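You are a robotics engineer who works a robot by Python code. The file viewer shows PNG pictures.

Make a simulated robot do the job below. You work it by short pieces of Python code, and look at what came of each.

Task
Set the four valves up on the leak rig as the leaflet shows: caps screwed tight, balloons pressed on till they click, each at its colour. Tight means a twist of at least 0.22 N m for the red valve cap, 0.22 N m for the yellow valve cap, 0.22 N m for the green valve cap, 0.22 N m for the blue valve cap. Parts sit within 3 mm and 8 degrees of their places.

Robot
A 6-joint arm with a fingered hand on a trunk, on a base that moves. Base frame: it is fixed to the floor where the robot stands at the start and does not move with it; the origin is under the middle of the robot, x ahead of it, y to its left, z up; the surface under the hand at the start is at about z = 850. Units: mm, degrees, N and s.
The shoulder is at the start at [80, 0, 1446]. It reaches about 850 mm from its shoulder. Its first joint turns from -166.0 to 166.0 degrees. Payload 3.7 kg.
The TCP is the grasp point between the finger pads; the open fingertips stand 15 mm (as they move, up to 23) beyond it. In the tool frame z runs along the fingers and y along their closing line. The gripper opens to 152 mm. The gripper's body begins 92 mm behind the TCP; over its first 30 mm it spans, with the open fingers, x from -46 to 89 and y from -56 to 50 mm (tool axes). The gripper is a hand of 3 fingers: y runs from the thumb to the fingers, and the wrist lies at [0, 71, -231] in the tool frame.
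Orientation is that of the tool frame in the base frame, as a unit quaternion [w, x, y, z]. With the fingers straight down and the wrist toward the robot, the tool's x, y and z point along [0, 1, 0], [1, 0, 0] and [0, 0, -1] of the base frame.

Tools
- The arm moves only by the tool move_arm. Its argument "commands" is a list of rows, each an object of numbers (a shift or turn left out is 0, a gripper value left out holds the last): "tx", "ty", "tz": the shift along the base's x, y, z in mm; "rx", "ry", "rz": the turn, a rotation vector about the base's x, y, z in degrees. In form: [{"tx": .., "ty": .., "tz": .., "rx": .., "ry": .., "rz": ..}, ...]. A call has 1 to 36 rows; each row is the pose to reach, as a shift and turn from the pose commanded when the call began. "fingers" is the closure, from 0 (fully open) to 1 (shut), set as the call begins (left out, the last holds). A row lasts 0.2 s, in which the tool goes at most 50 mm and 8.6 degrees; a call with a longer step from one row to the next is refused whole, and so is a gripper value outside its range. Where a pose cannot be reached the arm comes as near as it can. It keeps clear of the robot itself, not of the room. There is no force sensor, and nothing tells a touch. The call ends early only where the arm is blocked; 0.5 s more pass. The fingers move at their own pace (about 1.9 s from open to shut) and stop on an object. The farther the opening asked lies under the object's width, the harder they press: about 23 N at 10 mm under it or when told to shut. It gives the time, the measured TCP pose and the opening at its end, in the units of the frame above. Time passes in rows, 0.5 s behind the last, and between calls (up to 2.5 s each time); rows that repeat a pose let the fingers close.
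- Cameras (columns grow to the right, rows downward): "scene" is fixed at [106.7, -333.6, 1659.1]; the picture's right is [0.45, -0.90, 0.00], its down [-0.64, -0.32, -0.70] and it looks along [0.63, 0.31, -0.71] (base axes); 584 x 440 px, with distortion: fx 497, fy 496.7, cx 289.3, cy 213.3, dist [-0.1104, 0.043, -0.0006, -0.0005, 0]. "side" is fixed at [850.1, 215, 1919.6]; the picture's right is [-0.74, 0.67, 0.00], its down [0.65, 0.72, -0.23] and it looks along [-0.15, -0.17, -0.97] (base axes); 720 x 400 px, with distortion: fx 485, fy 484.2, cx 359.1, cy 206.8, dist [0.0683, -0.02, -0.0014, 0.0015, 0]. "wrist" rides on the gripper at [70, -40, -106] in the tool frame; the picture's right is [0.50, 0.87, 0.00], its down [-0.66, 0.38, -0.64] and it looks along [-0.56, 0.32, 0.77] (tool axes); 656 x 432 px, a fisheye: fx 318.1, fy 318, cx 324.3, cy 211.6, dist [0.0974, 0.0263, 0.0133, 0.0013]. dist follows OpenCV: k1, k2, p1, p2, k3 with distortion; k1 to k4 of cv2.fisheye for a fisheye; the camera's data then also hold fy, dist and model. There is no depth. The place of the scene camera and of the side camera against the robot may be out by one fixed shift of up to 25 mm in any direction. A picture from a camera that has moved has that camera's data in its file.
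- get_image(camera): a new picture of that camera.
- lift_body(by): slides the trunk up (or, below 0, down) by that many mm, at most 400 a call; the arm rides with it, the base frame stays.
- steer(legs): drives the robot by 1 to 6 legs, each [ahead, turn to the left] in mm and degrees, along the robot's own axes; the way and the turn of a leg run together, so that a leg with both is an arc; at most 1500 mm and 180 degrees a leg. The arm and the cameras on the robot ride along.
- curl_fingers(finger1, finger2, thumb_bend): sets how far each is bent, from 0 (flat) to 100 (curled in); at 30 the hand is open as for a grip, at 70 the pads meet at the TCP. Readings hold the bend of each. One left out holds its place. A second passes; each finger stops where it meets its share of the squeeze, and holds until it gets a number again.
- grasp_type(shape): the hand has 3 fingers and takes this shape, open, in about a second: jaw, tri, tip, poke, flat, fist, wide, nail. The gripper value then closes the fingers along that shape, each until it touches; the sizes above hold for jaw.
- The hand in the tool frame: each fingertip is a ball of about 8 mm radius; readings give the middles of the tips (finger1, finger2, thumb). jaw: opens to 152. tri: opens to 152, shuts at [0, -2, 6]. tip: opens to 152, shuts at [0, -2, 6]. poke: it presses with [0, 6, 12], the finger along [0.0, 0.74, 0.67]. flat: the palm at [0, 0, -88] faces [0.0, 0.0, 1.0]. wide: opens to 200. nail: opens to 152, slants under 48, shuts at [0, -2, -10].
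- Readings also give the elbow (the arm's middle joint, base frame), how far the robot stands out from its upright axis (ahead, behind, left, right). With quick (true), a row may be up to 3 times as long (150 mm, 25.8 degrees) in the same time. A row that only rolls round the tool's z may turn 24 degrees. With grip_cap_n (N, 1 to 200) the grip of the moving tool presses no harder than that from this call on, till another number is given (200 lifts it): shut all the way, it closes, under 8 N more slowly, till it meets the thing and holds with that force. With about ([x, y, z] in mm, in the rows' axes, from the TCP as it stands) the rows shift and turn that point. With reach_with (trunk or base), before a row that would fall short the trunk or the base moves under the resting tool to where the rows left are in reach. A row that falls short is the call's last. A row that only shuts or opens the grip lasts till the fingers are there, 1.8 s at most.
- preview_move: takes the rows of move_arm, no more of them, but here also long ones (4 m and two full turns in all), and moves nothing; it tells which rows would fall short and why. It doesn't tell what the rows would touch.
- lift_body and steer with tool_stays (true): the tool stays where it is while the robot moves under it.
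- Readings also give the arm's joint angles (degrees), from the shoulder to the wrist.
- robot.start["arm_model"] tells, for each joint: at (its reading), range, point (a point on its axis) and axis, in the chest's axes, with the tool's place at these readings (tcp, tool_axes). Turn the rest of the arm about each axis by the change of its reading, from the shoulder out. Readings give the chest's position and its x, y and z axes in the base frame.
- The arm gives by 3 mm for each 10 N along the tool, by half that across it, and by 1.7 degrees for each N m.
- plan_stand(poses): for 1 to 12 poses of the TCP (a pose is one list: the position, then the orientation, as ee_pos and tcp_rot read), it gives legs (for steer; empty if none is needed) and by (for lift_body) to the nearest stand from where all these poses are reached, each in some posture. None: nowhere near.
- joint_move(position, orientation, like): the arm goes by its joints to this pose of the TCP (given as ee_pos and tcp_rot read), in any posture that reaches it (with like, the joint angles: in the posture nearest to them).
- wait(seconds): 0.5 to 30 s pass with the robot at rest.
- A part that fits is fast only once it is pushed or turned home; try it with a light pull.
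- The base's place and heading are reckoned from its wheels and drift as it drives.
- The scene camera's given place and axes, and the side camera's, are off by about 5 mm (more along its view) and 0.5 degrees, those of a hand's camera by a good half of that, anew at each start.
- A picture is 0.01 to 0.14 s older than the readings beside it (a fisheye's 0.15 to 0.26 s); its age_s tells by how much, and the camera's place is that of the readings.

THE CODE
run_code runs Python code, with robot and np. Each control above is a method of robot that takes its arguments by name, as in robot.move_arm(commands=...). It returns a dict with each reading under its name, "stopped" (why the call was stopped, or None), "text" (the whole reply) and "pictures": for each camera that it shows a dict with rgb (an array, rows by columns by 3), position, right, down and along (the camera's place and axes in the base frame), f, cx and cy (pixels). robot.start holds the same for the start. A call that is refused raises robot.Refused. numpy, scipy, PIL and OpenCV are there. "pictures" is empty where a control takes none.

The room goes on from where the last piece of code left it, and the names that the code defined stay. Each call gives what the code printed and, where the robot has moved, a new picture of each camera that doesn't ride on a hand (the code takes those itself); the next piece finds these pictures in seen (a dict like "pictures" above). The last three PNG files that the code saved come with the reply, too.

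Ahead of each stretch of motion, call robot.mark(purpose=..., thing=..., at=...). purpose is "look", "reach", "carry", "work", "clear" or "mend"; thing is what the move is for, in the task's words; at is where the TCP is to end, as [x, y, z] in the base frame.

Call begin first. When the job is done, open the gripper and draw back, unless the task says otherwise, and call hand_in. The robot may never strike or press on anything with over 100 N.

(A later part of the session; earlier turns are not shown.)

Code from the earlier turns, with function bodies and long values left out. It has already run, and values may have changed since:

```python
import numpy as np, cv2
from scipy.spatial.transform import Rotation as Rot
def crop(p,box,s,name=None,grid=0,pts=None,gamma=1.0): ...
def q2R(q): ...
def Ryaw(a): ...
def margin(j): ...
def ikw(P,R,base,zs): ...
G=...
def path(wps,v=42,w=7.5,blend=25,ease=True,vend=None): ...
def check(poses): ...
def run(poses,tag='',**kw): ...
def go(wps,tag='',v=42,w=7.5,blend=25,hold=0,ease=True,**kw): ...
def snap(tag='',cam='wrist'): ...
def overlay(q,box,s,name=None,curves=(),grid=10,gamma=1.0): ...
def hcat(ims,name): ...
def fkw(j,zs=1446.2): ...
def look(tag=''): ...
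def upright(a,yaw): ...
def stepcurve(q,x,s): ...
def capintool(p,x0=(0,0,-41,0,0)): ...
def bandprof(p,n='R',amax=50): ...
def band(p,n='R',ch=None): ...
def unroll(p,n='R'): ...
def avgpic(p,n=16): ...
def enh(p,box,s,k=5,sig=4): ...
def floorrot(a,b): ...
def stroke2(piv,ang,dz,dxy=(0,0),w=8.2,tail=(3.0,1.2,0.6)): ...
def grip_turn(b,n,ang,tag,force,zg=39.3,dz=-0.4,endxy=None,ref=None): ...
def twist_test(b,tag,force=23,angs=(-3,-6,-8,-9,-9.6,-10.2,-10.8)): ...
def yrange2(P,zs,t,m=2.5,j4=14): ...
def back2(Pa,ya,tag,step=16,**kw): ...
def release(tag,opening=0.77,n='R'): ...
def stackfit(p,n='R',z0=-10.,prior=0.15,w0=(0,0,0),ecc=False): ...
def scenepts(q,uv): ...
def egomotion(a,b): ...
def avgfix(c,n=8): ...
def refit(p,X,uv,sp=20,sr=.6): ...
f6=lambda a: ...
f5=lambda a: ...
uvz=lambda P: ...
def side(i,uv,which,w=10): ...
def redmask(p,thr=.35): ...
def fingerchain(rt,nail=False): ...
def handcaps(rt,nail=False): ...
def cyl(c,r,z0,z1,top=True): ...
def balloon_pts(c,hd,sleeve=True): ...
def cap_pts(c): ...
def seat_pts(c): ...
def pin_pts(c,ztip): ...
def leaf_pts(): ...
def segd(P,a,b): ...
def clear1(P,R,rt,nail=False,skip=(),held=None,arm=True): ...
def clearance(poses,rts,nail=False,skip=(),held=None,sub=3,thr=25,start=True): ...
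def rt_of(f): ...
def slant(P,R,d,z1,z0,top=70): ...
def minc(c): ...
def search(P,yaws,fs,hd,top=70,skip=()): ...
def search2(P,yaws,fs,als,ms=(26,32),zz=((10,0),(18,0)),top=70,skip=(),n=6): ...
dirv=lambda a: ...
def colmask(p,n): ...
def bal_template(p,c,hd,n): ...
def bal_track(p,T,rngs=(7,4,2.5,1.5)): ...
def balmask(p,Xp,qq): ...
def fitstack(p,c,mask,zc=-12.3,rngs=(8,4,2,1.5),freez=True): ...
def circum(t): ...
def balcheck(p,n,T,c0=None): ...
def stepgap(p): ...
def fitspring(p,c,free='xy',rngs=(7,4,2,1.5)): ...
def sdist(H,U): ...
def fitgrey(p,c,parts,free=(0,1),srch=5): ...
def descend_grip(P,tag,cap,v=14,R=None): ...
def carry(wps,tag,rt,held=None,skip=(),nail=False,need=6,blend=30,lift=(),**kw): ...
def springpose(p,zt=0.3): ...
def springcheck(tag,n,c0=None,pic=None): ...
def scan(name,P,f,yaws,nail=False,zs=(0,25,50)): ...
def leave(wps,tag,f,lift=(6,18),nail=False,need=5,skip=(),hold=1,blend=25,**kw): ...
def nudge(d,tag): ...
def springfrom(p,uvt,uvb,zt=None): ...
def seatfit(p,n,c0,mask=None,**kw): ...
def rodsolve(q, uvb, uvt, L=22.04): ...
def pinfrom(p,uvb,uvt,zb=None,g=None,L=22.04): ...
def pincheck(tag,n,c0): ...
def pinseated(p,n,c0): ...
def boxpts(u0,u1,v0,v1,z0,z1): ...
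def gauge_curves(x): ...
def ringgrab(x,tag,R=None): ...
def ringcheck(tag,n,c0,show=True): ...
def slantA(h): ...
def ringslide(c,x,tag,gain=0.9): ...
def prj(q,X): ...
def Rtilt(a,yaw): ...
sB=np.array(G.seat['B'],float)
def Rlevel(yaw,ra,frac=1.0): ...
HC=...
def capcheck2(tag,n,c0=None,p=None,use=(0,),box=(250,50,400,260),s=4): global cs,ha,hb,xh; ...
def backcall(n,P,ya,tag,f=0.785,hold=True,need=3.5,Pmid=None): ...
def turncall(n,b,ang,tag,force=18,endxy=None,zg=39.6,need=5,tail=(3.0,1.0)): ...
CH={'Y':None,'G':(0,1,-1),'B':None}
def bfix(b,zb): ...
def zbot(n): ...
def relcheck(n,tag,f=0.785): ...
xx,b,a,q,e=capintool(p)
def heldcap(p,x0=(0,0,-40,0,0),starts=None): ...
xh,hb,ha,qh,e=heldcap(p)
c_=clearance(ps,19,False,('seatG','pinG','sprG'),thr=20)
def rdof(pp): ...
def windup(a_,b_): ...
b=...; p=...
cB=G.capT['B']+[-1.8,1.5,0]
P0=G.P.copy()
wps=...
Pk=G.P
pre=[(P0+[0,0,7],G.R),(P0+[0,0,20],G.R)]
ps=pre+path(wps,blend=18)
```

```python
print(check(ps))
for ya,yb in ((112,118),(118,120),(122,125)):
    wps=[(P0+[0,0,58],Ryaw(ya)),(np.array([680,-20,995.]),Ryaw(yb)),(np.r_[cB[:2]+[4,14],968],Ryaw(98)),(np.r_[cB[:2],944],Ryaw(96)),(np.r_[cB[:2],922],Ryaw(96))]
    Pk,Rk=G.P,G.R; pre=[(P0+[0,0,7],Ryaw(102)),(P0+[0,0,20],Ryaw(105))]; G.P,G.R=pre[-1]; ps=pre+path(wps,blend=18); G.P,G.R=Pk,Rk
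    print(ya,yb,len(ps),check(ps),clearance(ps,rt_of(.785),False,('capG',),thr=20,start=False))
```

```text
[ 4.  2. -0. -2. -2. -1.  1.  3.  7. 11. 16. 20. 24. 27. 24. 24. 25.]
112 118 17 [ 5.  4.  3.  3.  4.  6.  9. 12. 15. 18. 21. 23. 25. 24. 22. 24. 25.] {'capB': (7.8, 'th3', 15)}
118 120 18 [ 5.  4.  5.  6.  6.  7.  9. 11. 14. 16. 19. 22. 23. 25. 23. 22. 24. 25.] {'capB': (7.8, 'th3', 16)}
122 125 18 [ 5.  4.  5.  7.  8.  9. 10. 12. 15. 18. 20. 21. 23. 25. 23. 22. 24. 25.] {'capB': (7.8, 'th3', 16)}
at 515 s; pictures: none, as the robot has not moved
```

```python
wps=[(P0+[0,0,58],Ryaw(118)),(np.array([680,-20,995.]),Ryaw(120)),(np.r_[cB[:2]+[4,14],968],Ryaw(100)),(np.r_[cB[:2],944],Ryaw(98)),(np.r_[cB[:2],922],Ryaw(98))]
Pk,Rk=G.P,G.R; pre=[(P0+[0,0,7],Ryaw(102)),(P0+[0,0,20],Ryaw(105))]; G.P,G.R=pre[-1]; ps=pre+path(wps,blend=18); G.P,G.R=Pk,Rk
c_=clearance(ps[1:],rt_of(.785),False,(),thr=20,start=False); print(c_); assert minc(c_)>5 and check(ps).min()>3
run(ps,'to capB')
p=look('over capB'); xx,b,a,q,e=capintool(p,x0=(0,0,-64,0,0)); print('cap in tool',b,e,G.P+G.R@b)
hcat([overlay(q,(250,40,400,240),4,None,[stepcurve(q,xx,G.cap)],gamma=.7)],'a.png')
```

```text
{'capB': (7.7, 'th3', 15), 'capG': (8.0, 'th3', 0)}
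to capB t=519.1 cmd=[ 573.5 -278.8  922. ] yaw=98.0 meas-cmd=[ 0.4  0.5 -2.1] drot=[0.1, 0.24, -0.09] open=33.2 stopped=None
    j [58.2, 2.4, 0.0, 104.4, -20.7, -72.6, -148.5] tips [[22.1, 12.5, 6.8], [-21.3, 12.2, 5.3], [-0.2, -24.2, 5.4]] bend [61.0, 61.0, 61.0] zs 1446.3
   rest rd-cmd [ 0.5  0.3 -2.1] [ 0.1   0.24 -0.09] fk-cmd [ 1.5  -0.39 -3.21] open 33.2 [[22.1, 12.5, 6.8], [-21.3, 12.2, 5.3], [-0.2, -24.2, 5.4]]
pic 224 wrist over capB
cap in tool [-1.91 -1.63 60.44] (0.24, 190) [ 575.62 -280.15  861.56]
at 520 s; pictures: scene, side, a.png
```

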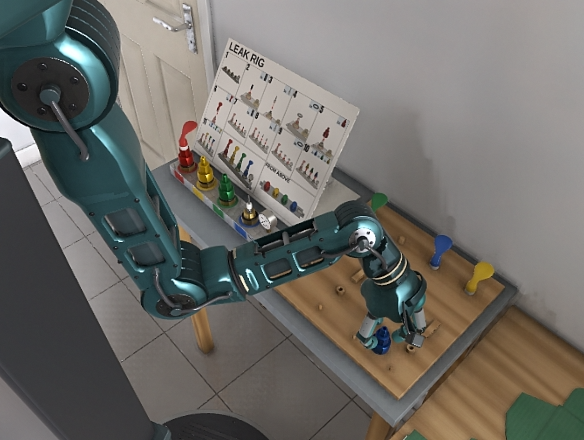

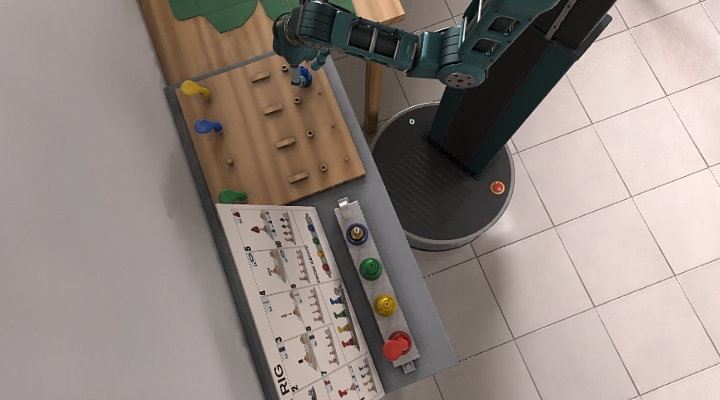

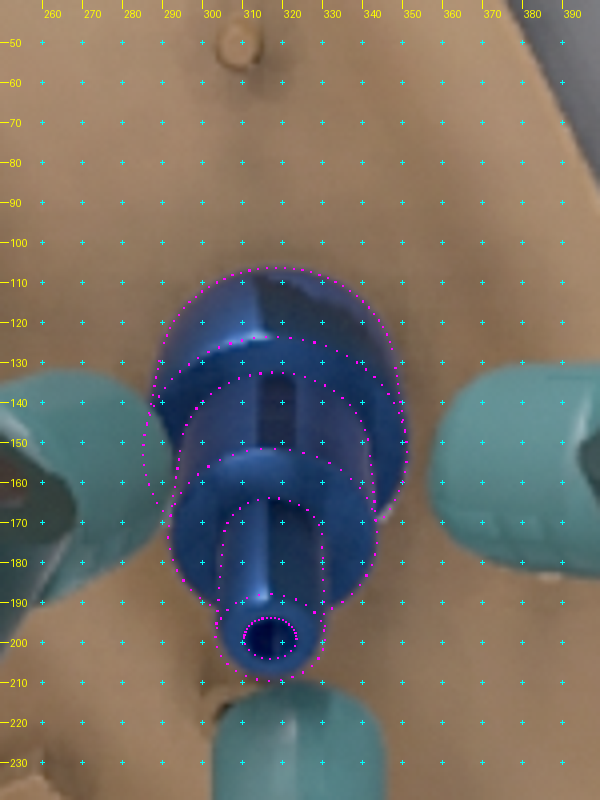

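```python
d=G.R@(b-np.array([0,-0.6,40.0]))
run([(G.P+d*[.7,.7,.12],G.R),(G.P+d*[1,1,.45],G.R),(G.P+d*[1,1,.8],G.R),(G.P+d,G.R)],'capB down')
p0=snap('capB down'); print(capintool(p0)[1])
run([(G.P.copy(),G.R.copy())],'capB grip',fingers=1.0,grip_cap_n=12); p=snap('capB grip')
xh,hb,ha,qh,e=heldcap(p); print(xh,hb,np.degrees(ha[:2]),e)
hcat([overlay(qh,(250,70,400,270),4,None,[stepcurve(qh,xh,G.cap)],gamma=.7)],'a.png')
```

```text
capB down t=520.7 cmd=[ 575.5 -279.6  901.6] yaw=98.0 meas-cmd=[ 2.3 -2.2 -0.7] drot=[0.1, 0.24, -0.09] open=33.2 stopped=None
    j [57.9, 2.6, 0.0, 100.2, -21.4, -68.9, -146.7] tips [[22.1, 12.5, 6.8], [-21.3, 12.2, 5.3], [-0.2, -24.2, 5.4]] bend [61.0, 61.0, 61.0] zs 1446.3
pic 225 wrist capB down
[ 1.23  0.8  43.  ]
capB grip t=522.2 cmd=[ 575.5 -279.6  901.6] yaw=98.0 meas-cmd=[ 2.3 -2.  -0.9] drot=[0.1, 0.24, -0.09] open=19.5 stopped=None
    j [57.9, 2.6, 0.0, 100.2, -21.4, -68.9, -146.7] tips [[14.9, 8.2, 7.2], [-15.4, 9.0, 6.1], [0.1, -17.2, 5.9]] bend [66.0, 65.0, 64.0] zs 1446.3
pic 226 wrist capB grip
[  0.07   0.03 -41.31   1.17   0.43] [ 0.03  0.07 41.31] [ 1.17 -0.43] (0.18, 126)
at 522 s; pictures: scene, side, a.png
```

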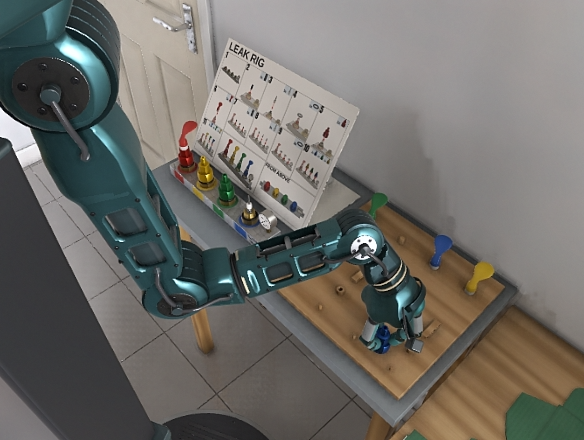

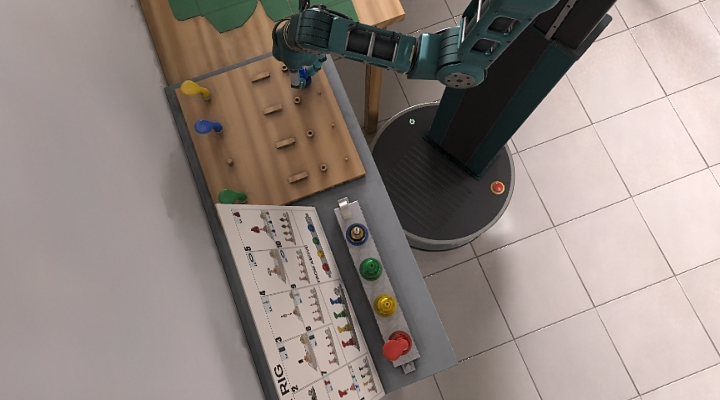

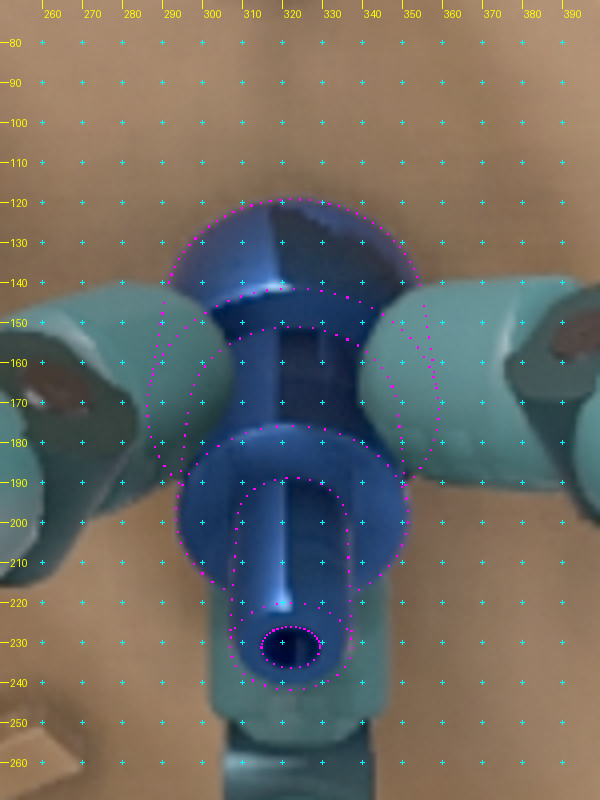

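```python
G.obs.pop('capB',None)
for z in (933.5,936):
  for rt in (19.5,24.3):
    out=[]
    for y in list(range(92,116,4))+list(range(160,184,4)):
        c_=clearance([(np.r_[sB[:2],z],Ryaw(y))],rt,False,skip=('seatB','pinB','sprB'),start=False,thr=30); k=list(c_)[0]
        out.append((y,k[:4],c_[k][0]))
    print(z,rt,out)
print([(y,round(float(margin(ikw(np.r_[sB[:2],934],Ryaw(y),G.base,1446))),1)) for y in list(range(92,116,4))+list(range(160,184,4))])
```

```text
933.5 19.5 [(92, 'gaug', 7.3), (96, 'gaug', 7.8), (100, 'gaug', 8.6), (104, 'gaug', 9.4), (108, 'gaug', 10.3), (112, 'gaug', 11.3), (160, 'gaug', 10.8), (164, 'gaug', 9.6), (168, 'gaug', 8.5), (172, 'gaug', 7.5), (176, 'gaug', 6.7), (180, 'gaug', 6.1)]
933.5 24.3 [(92, 'gaug', 4.4), (96, 'gaug', 5.0), (100, 'gaug', 5.8), (104, 'gaug', 6.6), (108, 'gaug', 7.6), (112, 'gaug', 8.7), (160, 'gaug', 8.7), (164, 'gaug', 7.3), (168, 'gaug', 6.0), (172, 'gaug', 4.8), (176, 'gaug', 3.8), (180, 'gaug', 3.1)]
936 19.5 [(92, 'gaug', 8.9), (96, 'gaug', 9.5), (100, 'gaug', 10.1), (104, 'gaug', 10.9), (108, 'gaug', 11.8), (112, 'gaug', 12.7), (160, 'gaug', 11.9), (164, 'gaug', 10.9), (168, 'gaug', 9.9), (172, 'gaug', 9.0), (176, 'gaug', 8.2), (180, 'gaug', 7.7)]
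936 24.3 [(92, 'gaug', 5.9), (96, 'gaug', 6.5), (100, 'gaug', 7.3), (104, 'gaug', 8.0), (108, 'gaug', 9.0), (112, 'gaug', 10.0), (160, 'gaug', 9.8), (164, 'gaug', 8.4), (168, 'gaug', 7.2), (172, 'gaug', 6.1), (176, 'gaug', 5.3), (180, 'gaug', 4.6)]
[(92, 2.1), (96, 4.3), (100, 6.6), (104, 8.8), (108, 11.1), (112, 13.4), (160, 24.1), (164, 19.7), (168, 15.2), (172, 10.5), (176, 5.8), (180, 0.9)]
at 522 s; pictures: none, as the robot has not moved
```

```python
RB=upright(ha,172); Ph=sB+[-0.3,1.5,58]-RB@hb
robot.mark(purpose='carry',thing='blue valve cap onto the blue seat',at=(sB+[0,0,33]).tolist())
P0=G.P.copy()
wps=[(P0+[3,8,80],G.R),(np.array([660,-90,1016.]),Ryaw(132)),(Ph+[-4,-8,14],RB),(Ph,RB)]
HC2=[(np.array(a_)+[0,0,1.5],np.array(b_)+[0,0,1.5],r_) for a_,b_,r_ in HC]
carry(wps,'capB to B',19,HC2,blend=25,lift=(6,18),need=6)
p=look('capB hover'); xh=heldcap(p,xh,starts=[(0,0,a_,b_) for a_ in (-1.5,0,1.5) for b_ in (-1.5,0,1.5)])[0]
p,c,B=capcheck2('','B',p=p,box=(250,40,400,250))
```

```text
16 joint margin 6.0 {'pinB': (12.3, 'held', 15)}
capB to B t=525.8 cmd=[ 730.5   76.9 1002.6] yaw=172.0 meas-cmd=[ 1.3 -1.4  0.8] drot=[-0.14, 0.07, -0.11] open=20.1 stopped=None
    j [-2.2, 5.3, 0.0, 120.4, -10.5, -87.5, -165.0] tips [[14.9, 8.2, 7.2], [-15.4, 9.0, 6.1], [0.2, -17.4, 4.9]] bend [66.0, 66.0, 64.0] zs 1446.3
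   rest rd-cmd [ 1.13 -1.64  0.9 ] [-0.06 -0.02 -0.11] fk-cmd [ 1.7  -1.27  0.67] open 20.1 [[14.9, 8.2, 7.2], [-15.4, 9.0, 6.1], [0.2, -17.4, 4.9]]
pic 227 wrist capB hover
 held [-0.52 -0.08 41.58] [ 0.01 -0.29] (0.22, 117)
 seat [729.78  76.85 901.85] (0.11, 73)
 cap-seat [ 0.65  1.48 59.19] cap tilt [0.02 1.17]
at 526 s; pictures: scene, side, a.png
```

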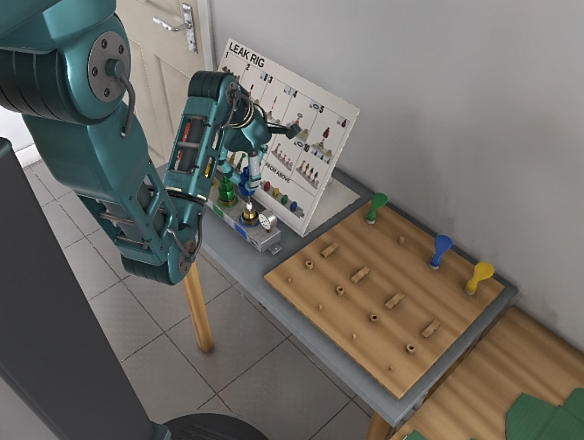

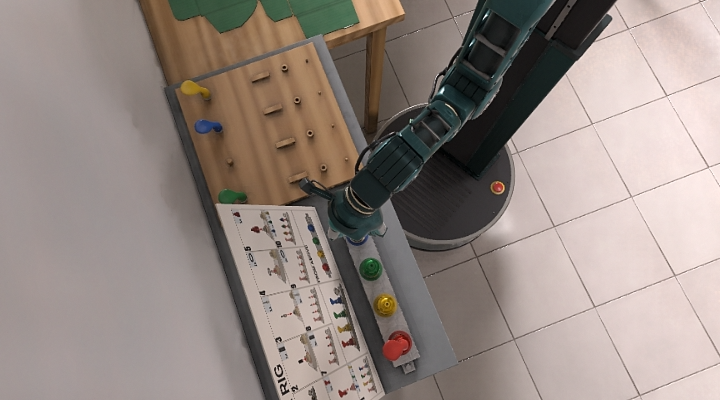

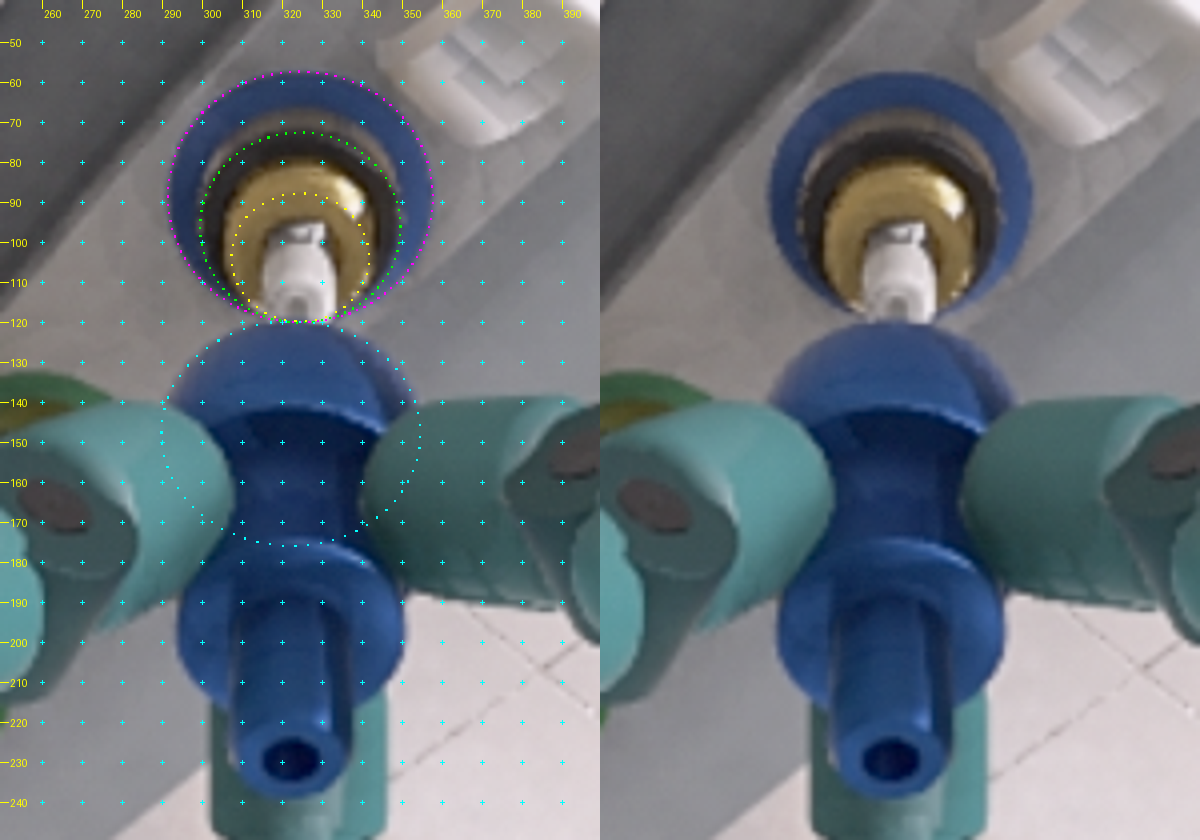

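```python
RB=upright(ha,172); tgt=c+[0.2,-0.2,15]; P1=tgt-RB@hb
print(check([(P1,RB)]),clearance([(P1,RB),(P1-[0,0,24],RB)],19.5,False,('seatB','pinB','sprB'),HC2,thr=20,start=False))
go([(np.r_[P1[:2],G.P[2]-8],RB),(P1,RB)],'capB above',v=14,blend=8)
p,c,B=capcheck2('capB above','B',box=(250,70,400,260))
```

```text
[9.] {'gauge': (7.9, 'f13', 0)}
capB above t=527.8 cmd=[730.   76.1 958.4] yaw=172.0 meas-cmd=[ 2.1 -1.3  0.7] drot=[0.07, 0.28, -0.19] open=20.1 stopped=None
    j [-2.6, 2.6, 0.0, 113.1, -11.8, -77.8, -163.0] tips [[14.9, 8.2, 7.2], [-15.4, 9.0, 6.1], [0.2, -17.4, 4.9]] bend [66.0, 65.0, 64.0] zs 1446.3
   rest rd-cmd [ 2.07 -1.31  0.87] [ 0.06  0.12 -0.11] fk-cmd [ 2.96 -1.66 -1.22] open 20.2 [[14.9, 8.2, 7.2], [-15.4, 9.0, 6.1], [0.2, -17.4, 4.9]]
pic 228 wrist capB above
 held [-0.53 -0.1  41.41] [-0.02 -0.32] (0.28, 125)
 seat [728.16  76.57 904.05] (0.11, 62)
 cap-seat [ 1.84  0.08 12.97] cap tilt [0.04 0.02]
at 528 s; pictures: scene, side, a.png
```

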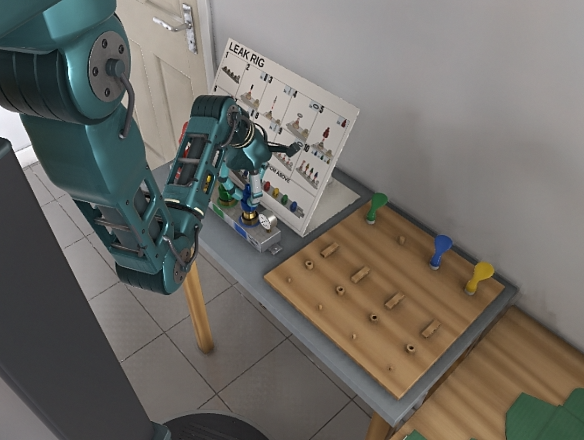

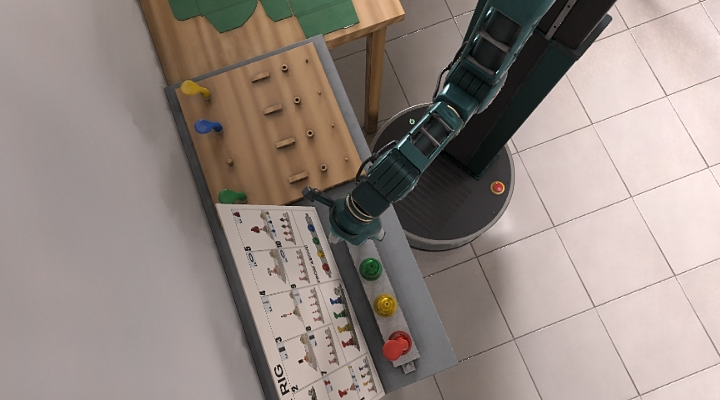

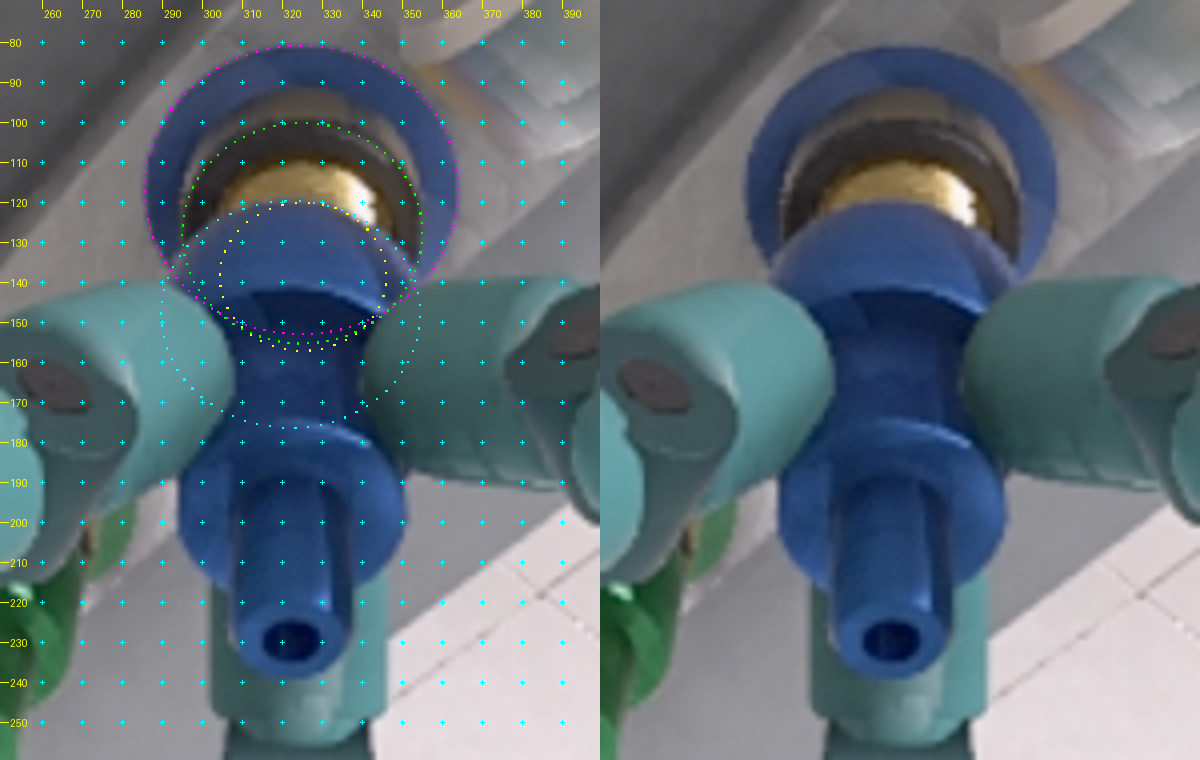

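```python
d=c+[0,0,2]-B; d[:2]*=.85
run([(G.P+d*[.8,.8,.25],G.R),(G.P+d*[1,1,.6],G.R),(G.P+d*[1,1,.88],G.R),(G.P+d,G.R)],'capB low')
p,c,B=capcheck2('capB low','B',box=(250,70,400,260))
if np.hypot(*(B-c)[:2])<1.3 and abs((B-c)[2]-2)<1.6:
    d=c+[0,0,-6.8]-B
    run([(G.P+d*[.85,.85,.05],G.R),(G.P+d*[1,1,.3],G.R),(G.P+d*[1,1,.6],G.R),(G.P+d*[1,1,.85],G.R),(G.P+d,G.R)],'capB on')
    p,c,B=capcheck2('capB on','B',box=(250,70,400,260))
```

```text
capB low t=529.6 cmd=[728.5  76.  947.5] yaw=172.0 meas-cmd=[ 1.7 -2.1 -0.7] drot=[0.06, 0.12, -0.11] open=20.1 stopped=None
    j [-2.6, 1.6, 0.0, 111.6, -11.9, -75.4, -162.5] tips [[14.9, 8.2, 7.2], [-15.4, 9.0, 6.1], [0.2, -17.4, 4.9]] bend [66.0, 65.0, 64.0] zs 1446.3
   rest rd-cmd [ 1.73 -2.14 -0.56] [ 0.06  0.12 -0.11] fk-cmd [ 2.02 -1.99 -1.61] open 20.1 [[14.9, 8.2, 7.2], [-15.4, 9.0, 6.1], [0.2, -17.4, 4.9]]
pic 229 wrist capB low
 held [-0.05 -0.41 41.56] [ 0.6  -0.71] (0.25, 125)
 seat [729.34  77.   905.24] (0.12, 56)
 cap-seat [-0.67 -0.93  0.66] cap tilt [ 0.33 -0.64]
capB on t=531.6 cmd=[729.1  77.  940. ] yaw=172.0 meas-cmd=[ 3.2 -2.6 -0.9] drot=[-0.1, 0.13, -0.19] open=20.5 stopped=None
    j [-2.8, 1.5, 0.0, 110.2, -12.2, -73.9, -162.0] tips [[14.9, 8.2, 7.2], [-14.8, 9.3, 4.7], [0.2, -17.4, 4.9]] bend [66.0, 66.0, 64.0] zs 1446.3
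   rest rd-cmd [ 3.16 -2.47 -0.9 ] [ 0.06  0.12 -0.19] fk-cmd [ 3.23 -1.91 -0.72] open 20.5 [[14.9, 8.2, 7.2], [-14.8, 9.3, 4.7], [0.2, -17.4, 4.9]]
pic 230 wrist capB on
 held [ 0.01 -0.17 41.49] [ 0.81 -0.46] (0.21, 126)
 seat [728.77  77.15 904.71] (0.11, 53)
 cap-seat [ 0.33 -0.18 -6.19] cap tilt [ 0.06 -0.82]
at 532 s; pictures: scene, side, a.png
```

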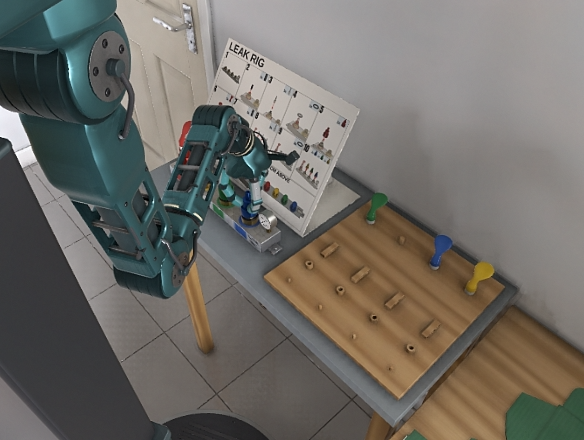

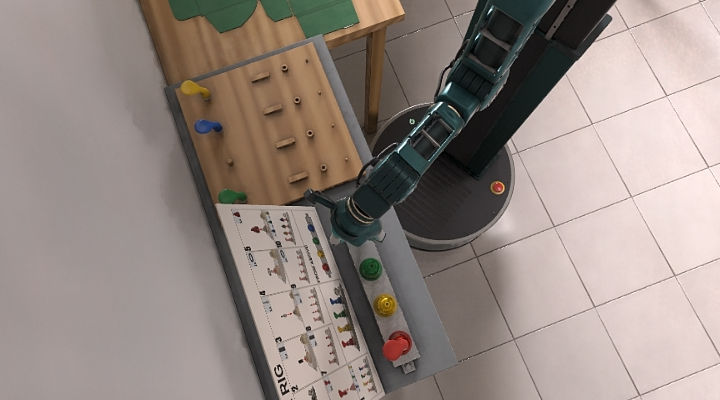

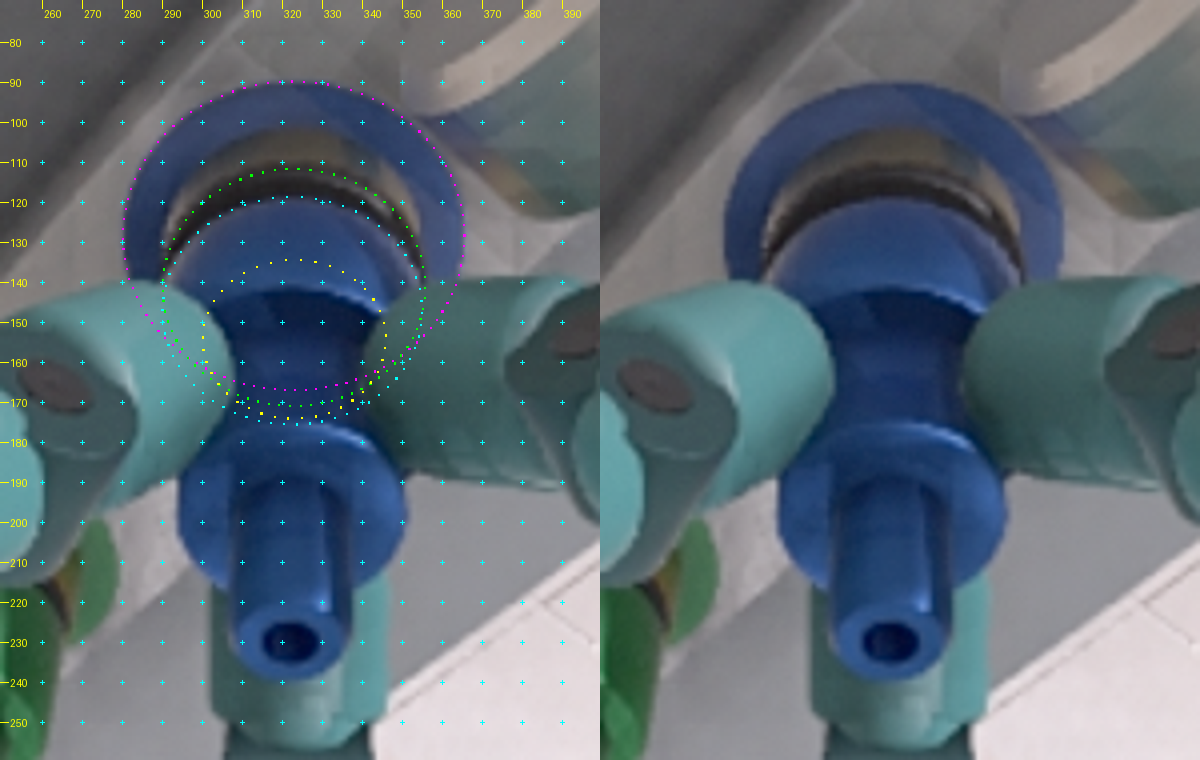

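```python
robot.mark(purpose='work',thing='screw the blue valve cap tight',at=(G.P+[0,0,-4]).tolist())
P0=G.P.copy(); pre=[(P0+[-0.1,0.1,-2.0],G.R),(P0+[-0.2,0.1,-3.5],G.R)]
G.P=pre[-1][0]; piv=G.P+G.R@hb; ps=pre+stroke2(piv,-73,-0.6,(0.7,0.2),tail=(3.0,)); G.P=P0
c_=clearance(ps,19.5,False,('seatB','pinB','sprB'),thr=20); print(c_,check(ps).min()); assert minc(c_)>6 and check(ps).min()>3
run(ps,'B turn1'); p=look('B turn1'); xx,b,a,q,e=capintool(p); CH['B']=(-1,0,1); print(b,e,stackfit(p,'B',z0=-9),band(p,'B',ch=CH['B']))
G.turned['B']=73; G.zseat['B']=904.0
hcat([crop(p,(200,60,450,400),3,gamma=.7)],'a.png')
```

```text
{'gauge': (9.9, 'f13', 1), 'capG': (19.1, 'f22', 7)} 6.0
B turn1 t=535.0 cmd=[729.6  77.2 935.9] yaw=99.0 meas-cmd=[ 1.4 -0.3  1.5] drot=[-0.05, -0.13, 0.06] open=20.5 stopped=None
    j [-10.4, 12.9, 0.0, 94.9, -42.0, -109.2, -94.8] tips [[14.3, 7.8, 5.9], [-14.7, 7.8, 5.4], [0.2, -17.4, 4.9]] bend [66.0, 66.0, 64.0] zs 1446.2
   rest rd-cmd [ 1.39 -0.33  1.5 ] [-0.05 -0.13  0.06] fk-cmd [ 2.15 -1.01  1.39] open 20.4 [[14.3, 7.8, 5.9], [-14.7, 7.8, 5.4], [0.2, -17.4, 4.9]]
pic 231 wrist B turn1
[ 0.33 -0.77 39.37] (0.38, 126) (array([731.08,  77.22, 905.34,  -9.4 ,   0.11,  -0.53]), {0: 0.29, 1: -0.6, 3: -0.36, 4: 0.02, 5: -0.28, 6: -0.14, 8: 0.76, 10: 0.08, 20: -0.02, 21: -0.08}) (np.float64(-21.0), np.float64(-8.7), np.float64(12.3))
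at 536 s; pictures: scene, side, a.png
```

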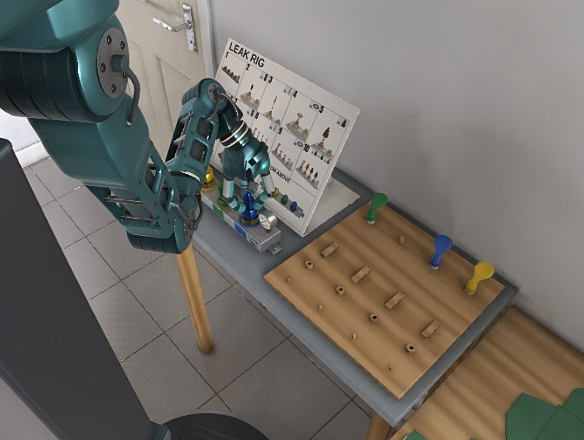

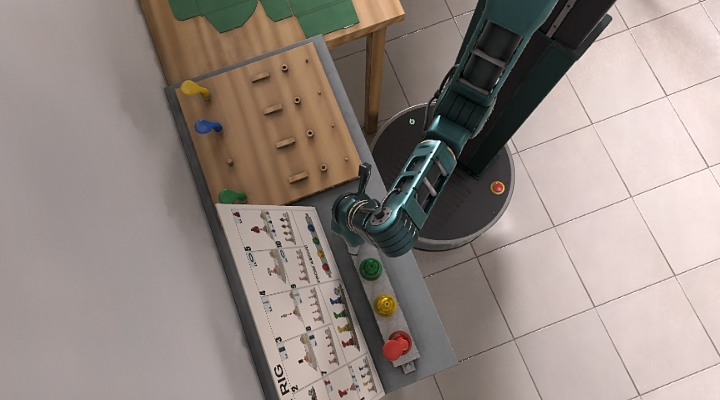

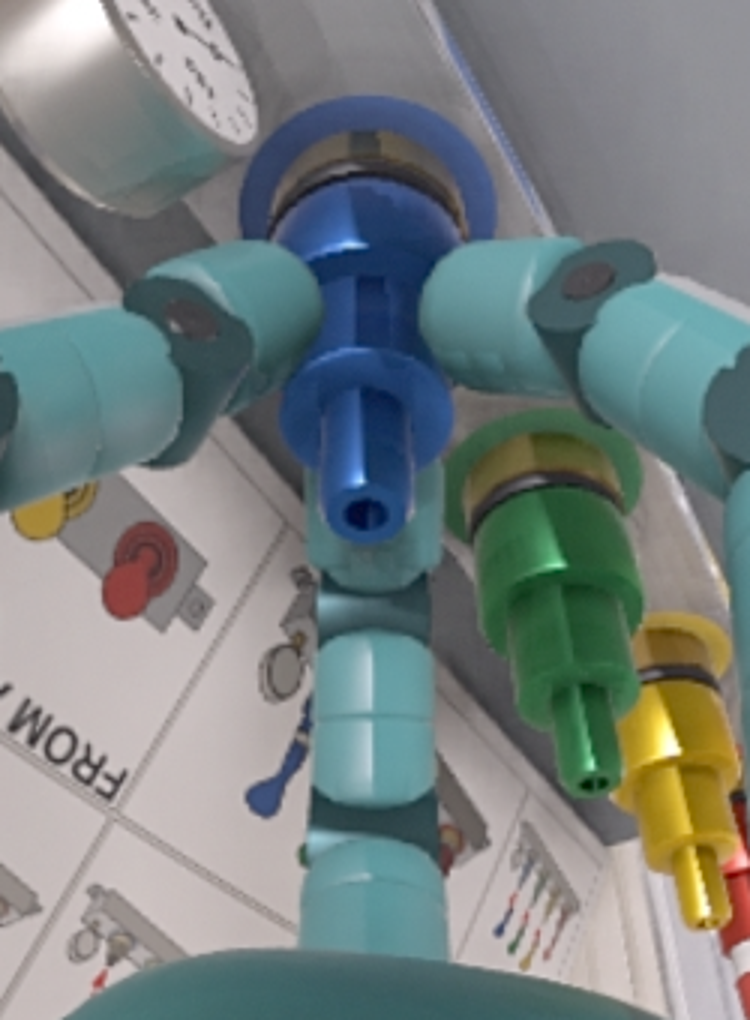

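```python
for k in (2,3,4,5):
    z=936.6-G.turned['B']/360*1.5+0.3
    p,b=backcall('B',(729.2,76.8,z),174,'B%d'%k,Pmid=(729.7,77.0,z),need=4); b=(b+bfix(b,zbot('B')))/2; print('   b',b)
    assert np.hypot(*b[:2])<2.6
    p,b3=turncall('B',b,-76,'B%d'%k,endxy=(730.1,77.0))
hcat([crop(p,(200,60,450,400),3,gamma=.7)],'a.png')
```

```text
B2 back t=538.2 cmd=[729.2  76.8 936.6] yaw=174.0 meas-cmd=[ 2.  -1.9  1. ] drot=[-0.32, 0.18, -0.0] open=34.1 stopped=None
    j [-2.8, 1.2, 0.0, 109.9, -11.2, -72.7, -164.2] tips [[20.6, 12.1, 5.2], [-20.6, 11.7, 6.3], [-0.1, -24.9, 5.5]] bend [62.0, 62.0, 61.0] zs 1446.3
pic 232 wrist B2 back
   cap in tool [ 0.92  0.12 39.56] (0.26, 173) cap at [729.   75.9 897. ] {'gauge': (6.4, 'f13', 5)}
   b [ 0.22  0.52 40.73]
B2 t=541.7 cmd=[730.4  76.5 936.1] yaw=98.0 meas-cmd=[ 1.1 -1.4  1. ] drot=[0.2, 0.36, -0.09] open=19.5 stopped=None
    j [-10.2, 13.5, 0.0, 93.8, -41.9, -109.7, -94.0] tips [[15.5, 9.2, 5.9], [-16.6, 9.1, 6.7], [0.4, -17.5, 6.0]] bend [65.0, 65.0, 65.0] zs 1446.3
pic 233 wrist B2
   turned 149 cap in tool [ 0.94 -0.1  38.97] (0.28, 127) seat [730.9   77.28 906.52] depth -9.78 band [-21.0, -9.0, 12.0] {'gauge': (9.0, 'f13', 0)}
B3 back t=543.9 cmd=[729.2  76.8 936.3] yaw=174.0 meas-cmd=[ 1.7 -1.1 -0.6] drot=[-0.17, -0.15, -0.0] open=33.6 stopped=None
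    j [-2.8, 0.9, 0.0, 110.0, -11.1, -72.2, -163.9] tips [[22.6, 12.2, 6.6], [-21.8, 11.8, 5.7], [0.4, -24.8, 6.6]] bend [61.0, 61.0, 61.0] zs 1446.3
pic 234 wrist B3 back
   cap in tool [ 2.05 -0.13 38.73] (0.31, 175) cap at [729.1  74.7 897.5] {'gauge': (6.3, 'f13', 5)}
   b [ 1.52  0.18 39.64]
B3 t=547.5 cmd=[731.6  77.  935.8] yaw=98.0 meas-cmd=[ 1.8 -1.5  0.7] drot=[0.44, 0.26, 0.02] open=18.4 stopped=None
    j [-10.2, 13.4, 0.0, 93.8, -41.9, -109.4, -94.1] tips [[16.8, 9.6, 6.0], [-15.1, 7.9, 5.6], [-0.2, -17.2, 6.4]] bend [64.0, 65.0, 65.0] zs 1446.3
pic 235 wrist B3
   turned 225 cap in tool [ 2.77 -0.03 38.65] (0.41, 137) seat [730.08  78.   906.71] depth -9.94 band [-21.0, -9.1, 11.9] {'gauge': (8.8, 'f13', 0)}
B4 back t=550.0 cmd=[729.2  76.8 936. ] yaw=174.0 meas-cmd=[ 1.8 -1.6 -0.3] drot=[-0.25, -0.07, 0.09] open=33.1 stopped=None
    j [-2.8, 0.9, 0.0, 110.0, -11.1, -72.4, -164.2] tips [[22.7, 12.7, 6.3], [-21.8, 13.3, 6.0], [0.1, -24.9, 5.6]] bend [61.0, 61.0, 61.0] zs 1446.3
pic 236 wrist B4 back
   cap in tool [ 1.44 -0.99 39.58] (0.31, 182) cap at [730.   75.3 896.4] {'gauge': (6.1, 'f13', 5)}
   b [ 1.01 -0.75 40.3 ]
B4 t=553.1 cmd=[731.   77.9 935.4] yaw=98.0 meas-cmd=[0.9 0.1 1. ] drot=[0.11, 0.12, -0.09] open=17.7 stopped=None
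    j [-10.6, 13.2, 0.0, 94.0, -42.1, -109.6, -93.7] tips [[15.9, 9.6, 6.8], [-15.1, 8.8, 7.0], [0.4, -18.2, 6.0]] bend [65.0, 65.0, 65.0] zs 1446.2
pic 237 wrist B4
   turned 301 cap in tool [ 1.14 -1.25 39.4 ] (0.31, 129) seat [730.95  77.63 906.13] depth -10.35 band [-21.0, -10.0, 11.0] {'gauge': (8.7, 'f13', 0)}
B5 back t=555.5 cmd=[729.2  76.8 935.6] yaw=174.0 meas-cmd=[ 1.2 -2.  -0.9] drot=[-0.4, 0.1, -0.16] open=33.0 stopped=None
    j [-3.0, 1.0, 0.0, 109.7, -11.5, -72.4, -163.8] tips [[21.8, 12.5, 6.3], [-21.8, 13.1, 6.1], [0.4, -24.9, 5.6]] bend [61.0, 61.0, 61.0] zs 1446.3
pic 238 wrist B5 back
   cap in tool [ 1.18 -0.08 38.83] (0.27, 174) cap at [729.2  75.6 896.8] {'gauge': (5.9, 'f13', 5)}
   b [ 0.73  0.18 39.57]
B5 t=558.7 cmd=[730.8  76.9 935.1] yaw=98.0 meas-cmd=[ 1.4 -0.   1.7] drot=[0.33, 0.14, -0.09] open=18.1 stopped=None
    j [-10.3, 13.4, 0.0, 93.8, -41.9, -109.5, -93.8] tips [[15.3, 9.3, 5.5], [-15.3, 7.2, 6.8], [-0.2, -17.5, 5.8]] bend [65.0, 65.0, 65.0] zs 1446.3
pic 239 wrist B5
   turned 377 cap in tool [ 1.9  -1.29 39.76] (0.34, 136) seat [729.98  75.81 905.53] depth -10.43 band [-21.0, -10.25, 10.75] {'gauge': (8.5, 'f13', 0)}
at 559 s; pictures: scene, side, a.png
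```

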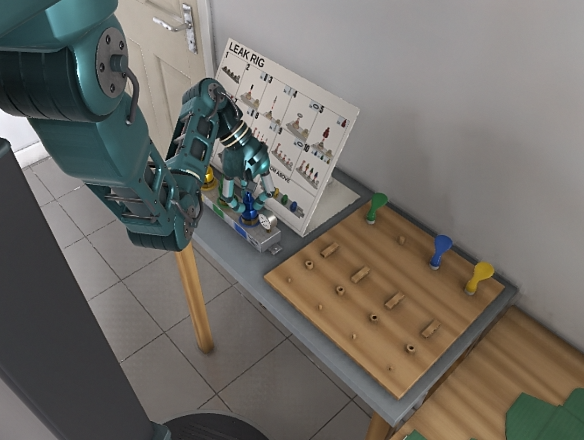

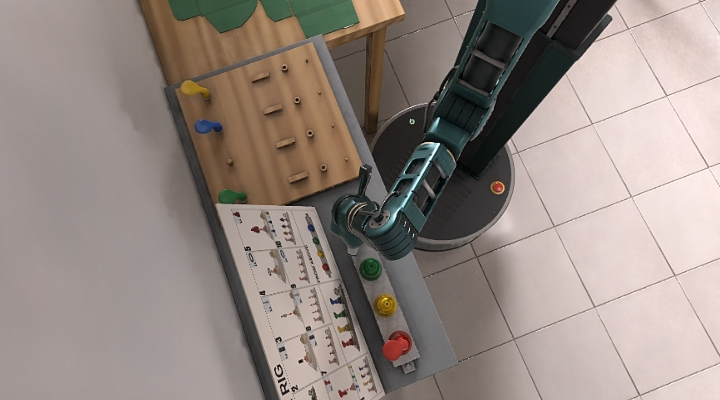

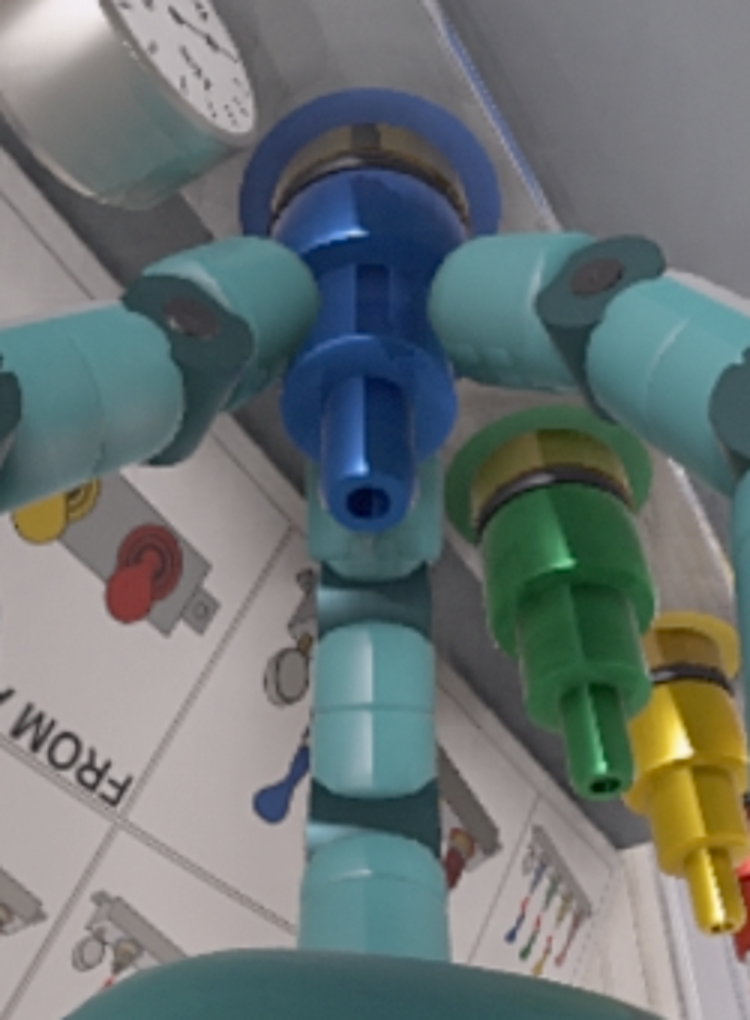

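```python
hold=True
for k in (6,7,8,9,10):
    z=936.6-G.turned['B']/360*1.5+0.3
    p,b=backcall('B',(729.4,76.0,z),174,'B%d'%k,Pmid=(729.8,76.6,z),need=4,hold=hold); b=(b+bfix(b,zbot('B')))/2; print('   b',b)
    assert np.hypot(*b[:2])<2.6
    p,b3=turncall('B',b,-76,'B%d'%k,force=18 if k<9 else 23,endxy=(730.1,76.8),tail=(3.0,1.0) if k<9 else (3.0,1.2,.6))
    if k>=9:
        u,p=relcheck('B','B%d'%k); hold=False
        if windup(p['id']-1,p['id'])>0.75: break
hcat([crop(p,(200,60,450,400),3,gamma=.7)],'a.png')
```

```text
B6 back t=561.1 cmd=[729.4  76.  935.3] yaw=174.0 meas-cmd=[ 0.9 -0.9  0.3] drot=[-0.4, 0.1, 0.16] open=32.6 stopped=None
    j [-2.8, 0.8, 0.0, 109.8, -11.2, -72.2, -164.1] tips [[21.5, 11.5, 6.5], [-21.5, 11.4, 6.0], [0.5, -23.4, 6.3]] bend [61.0, 62.0, 62.0] zs 1446.3
pic 240 wrist B6 back
   cap in tool [ 0.89 -0.31 39.91] (0.29, 178) cap at [729.6  75.1 895.4] {'gauge': (5.1, 'f13', 5)}
   b [ 0.42 -0.04 40.7 ]
B6 t=564.5 cmd=[730.5  76.9 934.8] yaw=98.0 meas-cmd=[ 1.1 -1.2 -0.1] drot=[0.34, 0.02, 0.15] open=19.7 stopped=None
    j [-10.2, 13.2, 0.0, 93.9, -41.7, -109.2, -93.9] tips [[14.7, 9.0, 6.4], [-14.7, 9.2, 7.6], [-0.4, -17.9, 5.4]] bend [65.0, 65.0, 64.0] zs 1445.7
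pic 241 wrist B6
   turned 453 cap in tool [ 0.59 -0.98 39.21] (0.28, 136) seat [730.86  76.59 906.17] depth -10.71 band [-21.0, -10.45, 10.55] {'gauge': (7.6, 'f13', 0)}
B7 back t=567.0 cmd=[729.4  76.  935. ] yaw=174.0 meas-cmd=[ 1.2 -1.9  0.4] drot=[-0.08, 0.09, -0.0] open=34.4 stopped=None
    j [-2.5, 0.9, 0.0, 109.9, -10.9, -72.3, -164.3] tips [[22.5, 13.2, 6.2], [-22.2, 11.4, 6.4], [0.4, -23.6, 6.2]] bend [61.0, 61.0, 61.0] zs 1447.2
pic 242 wrist B7 back
   cap in tool [ 0.32 -0.89 39.43] (0.34, 177) cap at [730.3  75.6 895.6] {'gauge': (4.9, 'f13', 5)}
   b [-0.28 -0.55 40.43]
B7 t=570.5 cmd=[729.7  77.3 934.5] yaw=98.0 meas-cmd=[ 1.4 -1.3  0.7] drot=[0.34, 0.02, 0.02] open=19.5 stopped=None
    j [-10.3, 13.1, 0.0, 94.1, -41.8, -109.5, -93.7] tips [[14.8, 8.9, 6.9], [-16.1, 8.8, 6.8], [-0.1, -18.6, 6.6]] bend [65.0, 65.0, 65.0] zs 1447.2
pic 243 wrist B7
   turned 529 cap in tool [ 0.13 -0.87 39.48] (0.34, 130) seat [730.88  77.04 906.02] depth -11.14 band [-21.0, -10.8, 10.2] {'gauge': (7.4, 'f13', 0)}
B8 back t=573.0 cmd=[729.4  76.  934.7] yaw=174.0 meas-cmd=[ 1.2 -2.4 -0.3] drot=[-0.32, 0.18, 0.25] open=32.8 stopped=None
    j [-2.5, 1.0, 0.0, 109.6, -10.9, -72.2, -164.4] tips [[21.5, 13.2, 5.9], [-21.6, 11.9, 6.4], [-0.4, -24.4, 5.7]] bend [61.0, 61.0, 61.0] zs 1447.2
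pic 244 wrist B8 back
   cap in tool [-0.52 -0.12 39.08] (0.31, 177) cap at [729.6  76.5 895.6] {'gauge': (4.7, 'f13', 5)}
   b [-1.06  0.19 39.96]
B8 t=576.0 cmd=[729.1  76.5 934.2] yaw=98.0 meas-cmd=[ 2.  -1.4 -0.1] drot=[0.11, 0.12, -0.2] open=19.0 stopped=None
    j [-10.4, 13.1, 0.0, 93.8, -41.9, -109.4, -93.5] tips [[13.5, 7.9, 6.4], [-17.1, 9.8, 5.5], [-0.2, -17.5, 6.5]] bend [66.0, 64.0, 65.0] zs 1446.9
pic 245 wrist B8
   turned 605 cap in tool [-0.49  0.07 39.06] (0.36, 121) seat [730.78  77.57 906.44] depth -11.49 band [-21.0, -10.85, 10.15] {'gauge': (7.3, 'f13', 0)}
B9 back t=578.4 cmd=[729.4  76.  934.4] yaw=174.0 meas-cmd=[ 2.5 -3.  -0.5] drot=[-0.15, 0.17, -0.0] open=31.9 stopped=None
    j [-2.5, 1.0, 0.0, 109.5, -10.9, -72.2, -164.3] tips [[20.7, 12.7, 7.1], [-21.8, 11.7, 6.1], [0.3, -25.0, 6.0]] bend [61.0, 61.0, 61.0] zs 1447.0
pic 246 wrist B9 back
   cap in tool [ 0.58 -0.42 39.25] (0.32, 177) cap at [729.8  75.4 895.1] {'gauge': (4.6, 'f13', 5)}
   b [ 0.12 -0.16 40.01]
B9 t=581.6 cmd=[730.2  77.  933.9] yaw=98.0 meas-cmd=[-0.3 -1.8  0.1] drot=[0.34, 0.14, 0.26] open=16.3 stopped=None
    j [-10.4, 13.0, 0.0, 94.1, -41.9, -109.3, -93.9] tips [[13.8, 8.3, 6.8], [-16.6, 9.5, 6.2], [0.4, -17.0, 6.3]] bend [65.0, 64.0, 65.0] zs 1447.4
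pic 247 wrist B9
   turned 681 cap in tool [-0.7  -0.49 39.64] (0.38, 126) seat [731.99  78.04 905.65] depth -11.66 band [-21.0, -11.2, 9.8] {'gauge': (7.1, 'f13', 0)}
pic 248 wrist B9 held
B9 release t=582.9 cmd=[730.2  77.  933.9] yaw=98.0 meas-cmd=[ 2.4 -1.   0.7] drot=[0.0, 0.0, 0.15] open=33.6 stopped=None
    j [-10.4, 13.2, 0.0, 93.7, -42.0, -109.1, -93.7] tips [[21.5, 11.6, 5.8], [-21.7, 13.0, 5.5], [0.1, -25.5, 6.2]] bend [61.0, 61.0, 61.0] zs 1446.6
pic 249 wrist B9 released
   UNWIND (array([ 1.86,  0.24, -0.8 , -0.4 , -0.26, -0.91]), [186, 299], 0.19) reading [-0.33 -0.14 -0.11] depth -12.08 band [-21.0, -11.0, 10.0]
   WIND-UP 0.86 deg = 0.50 Nm
at 583 s; pictures: scene, side, a.png
```

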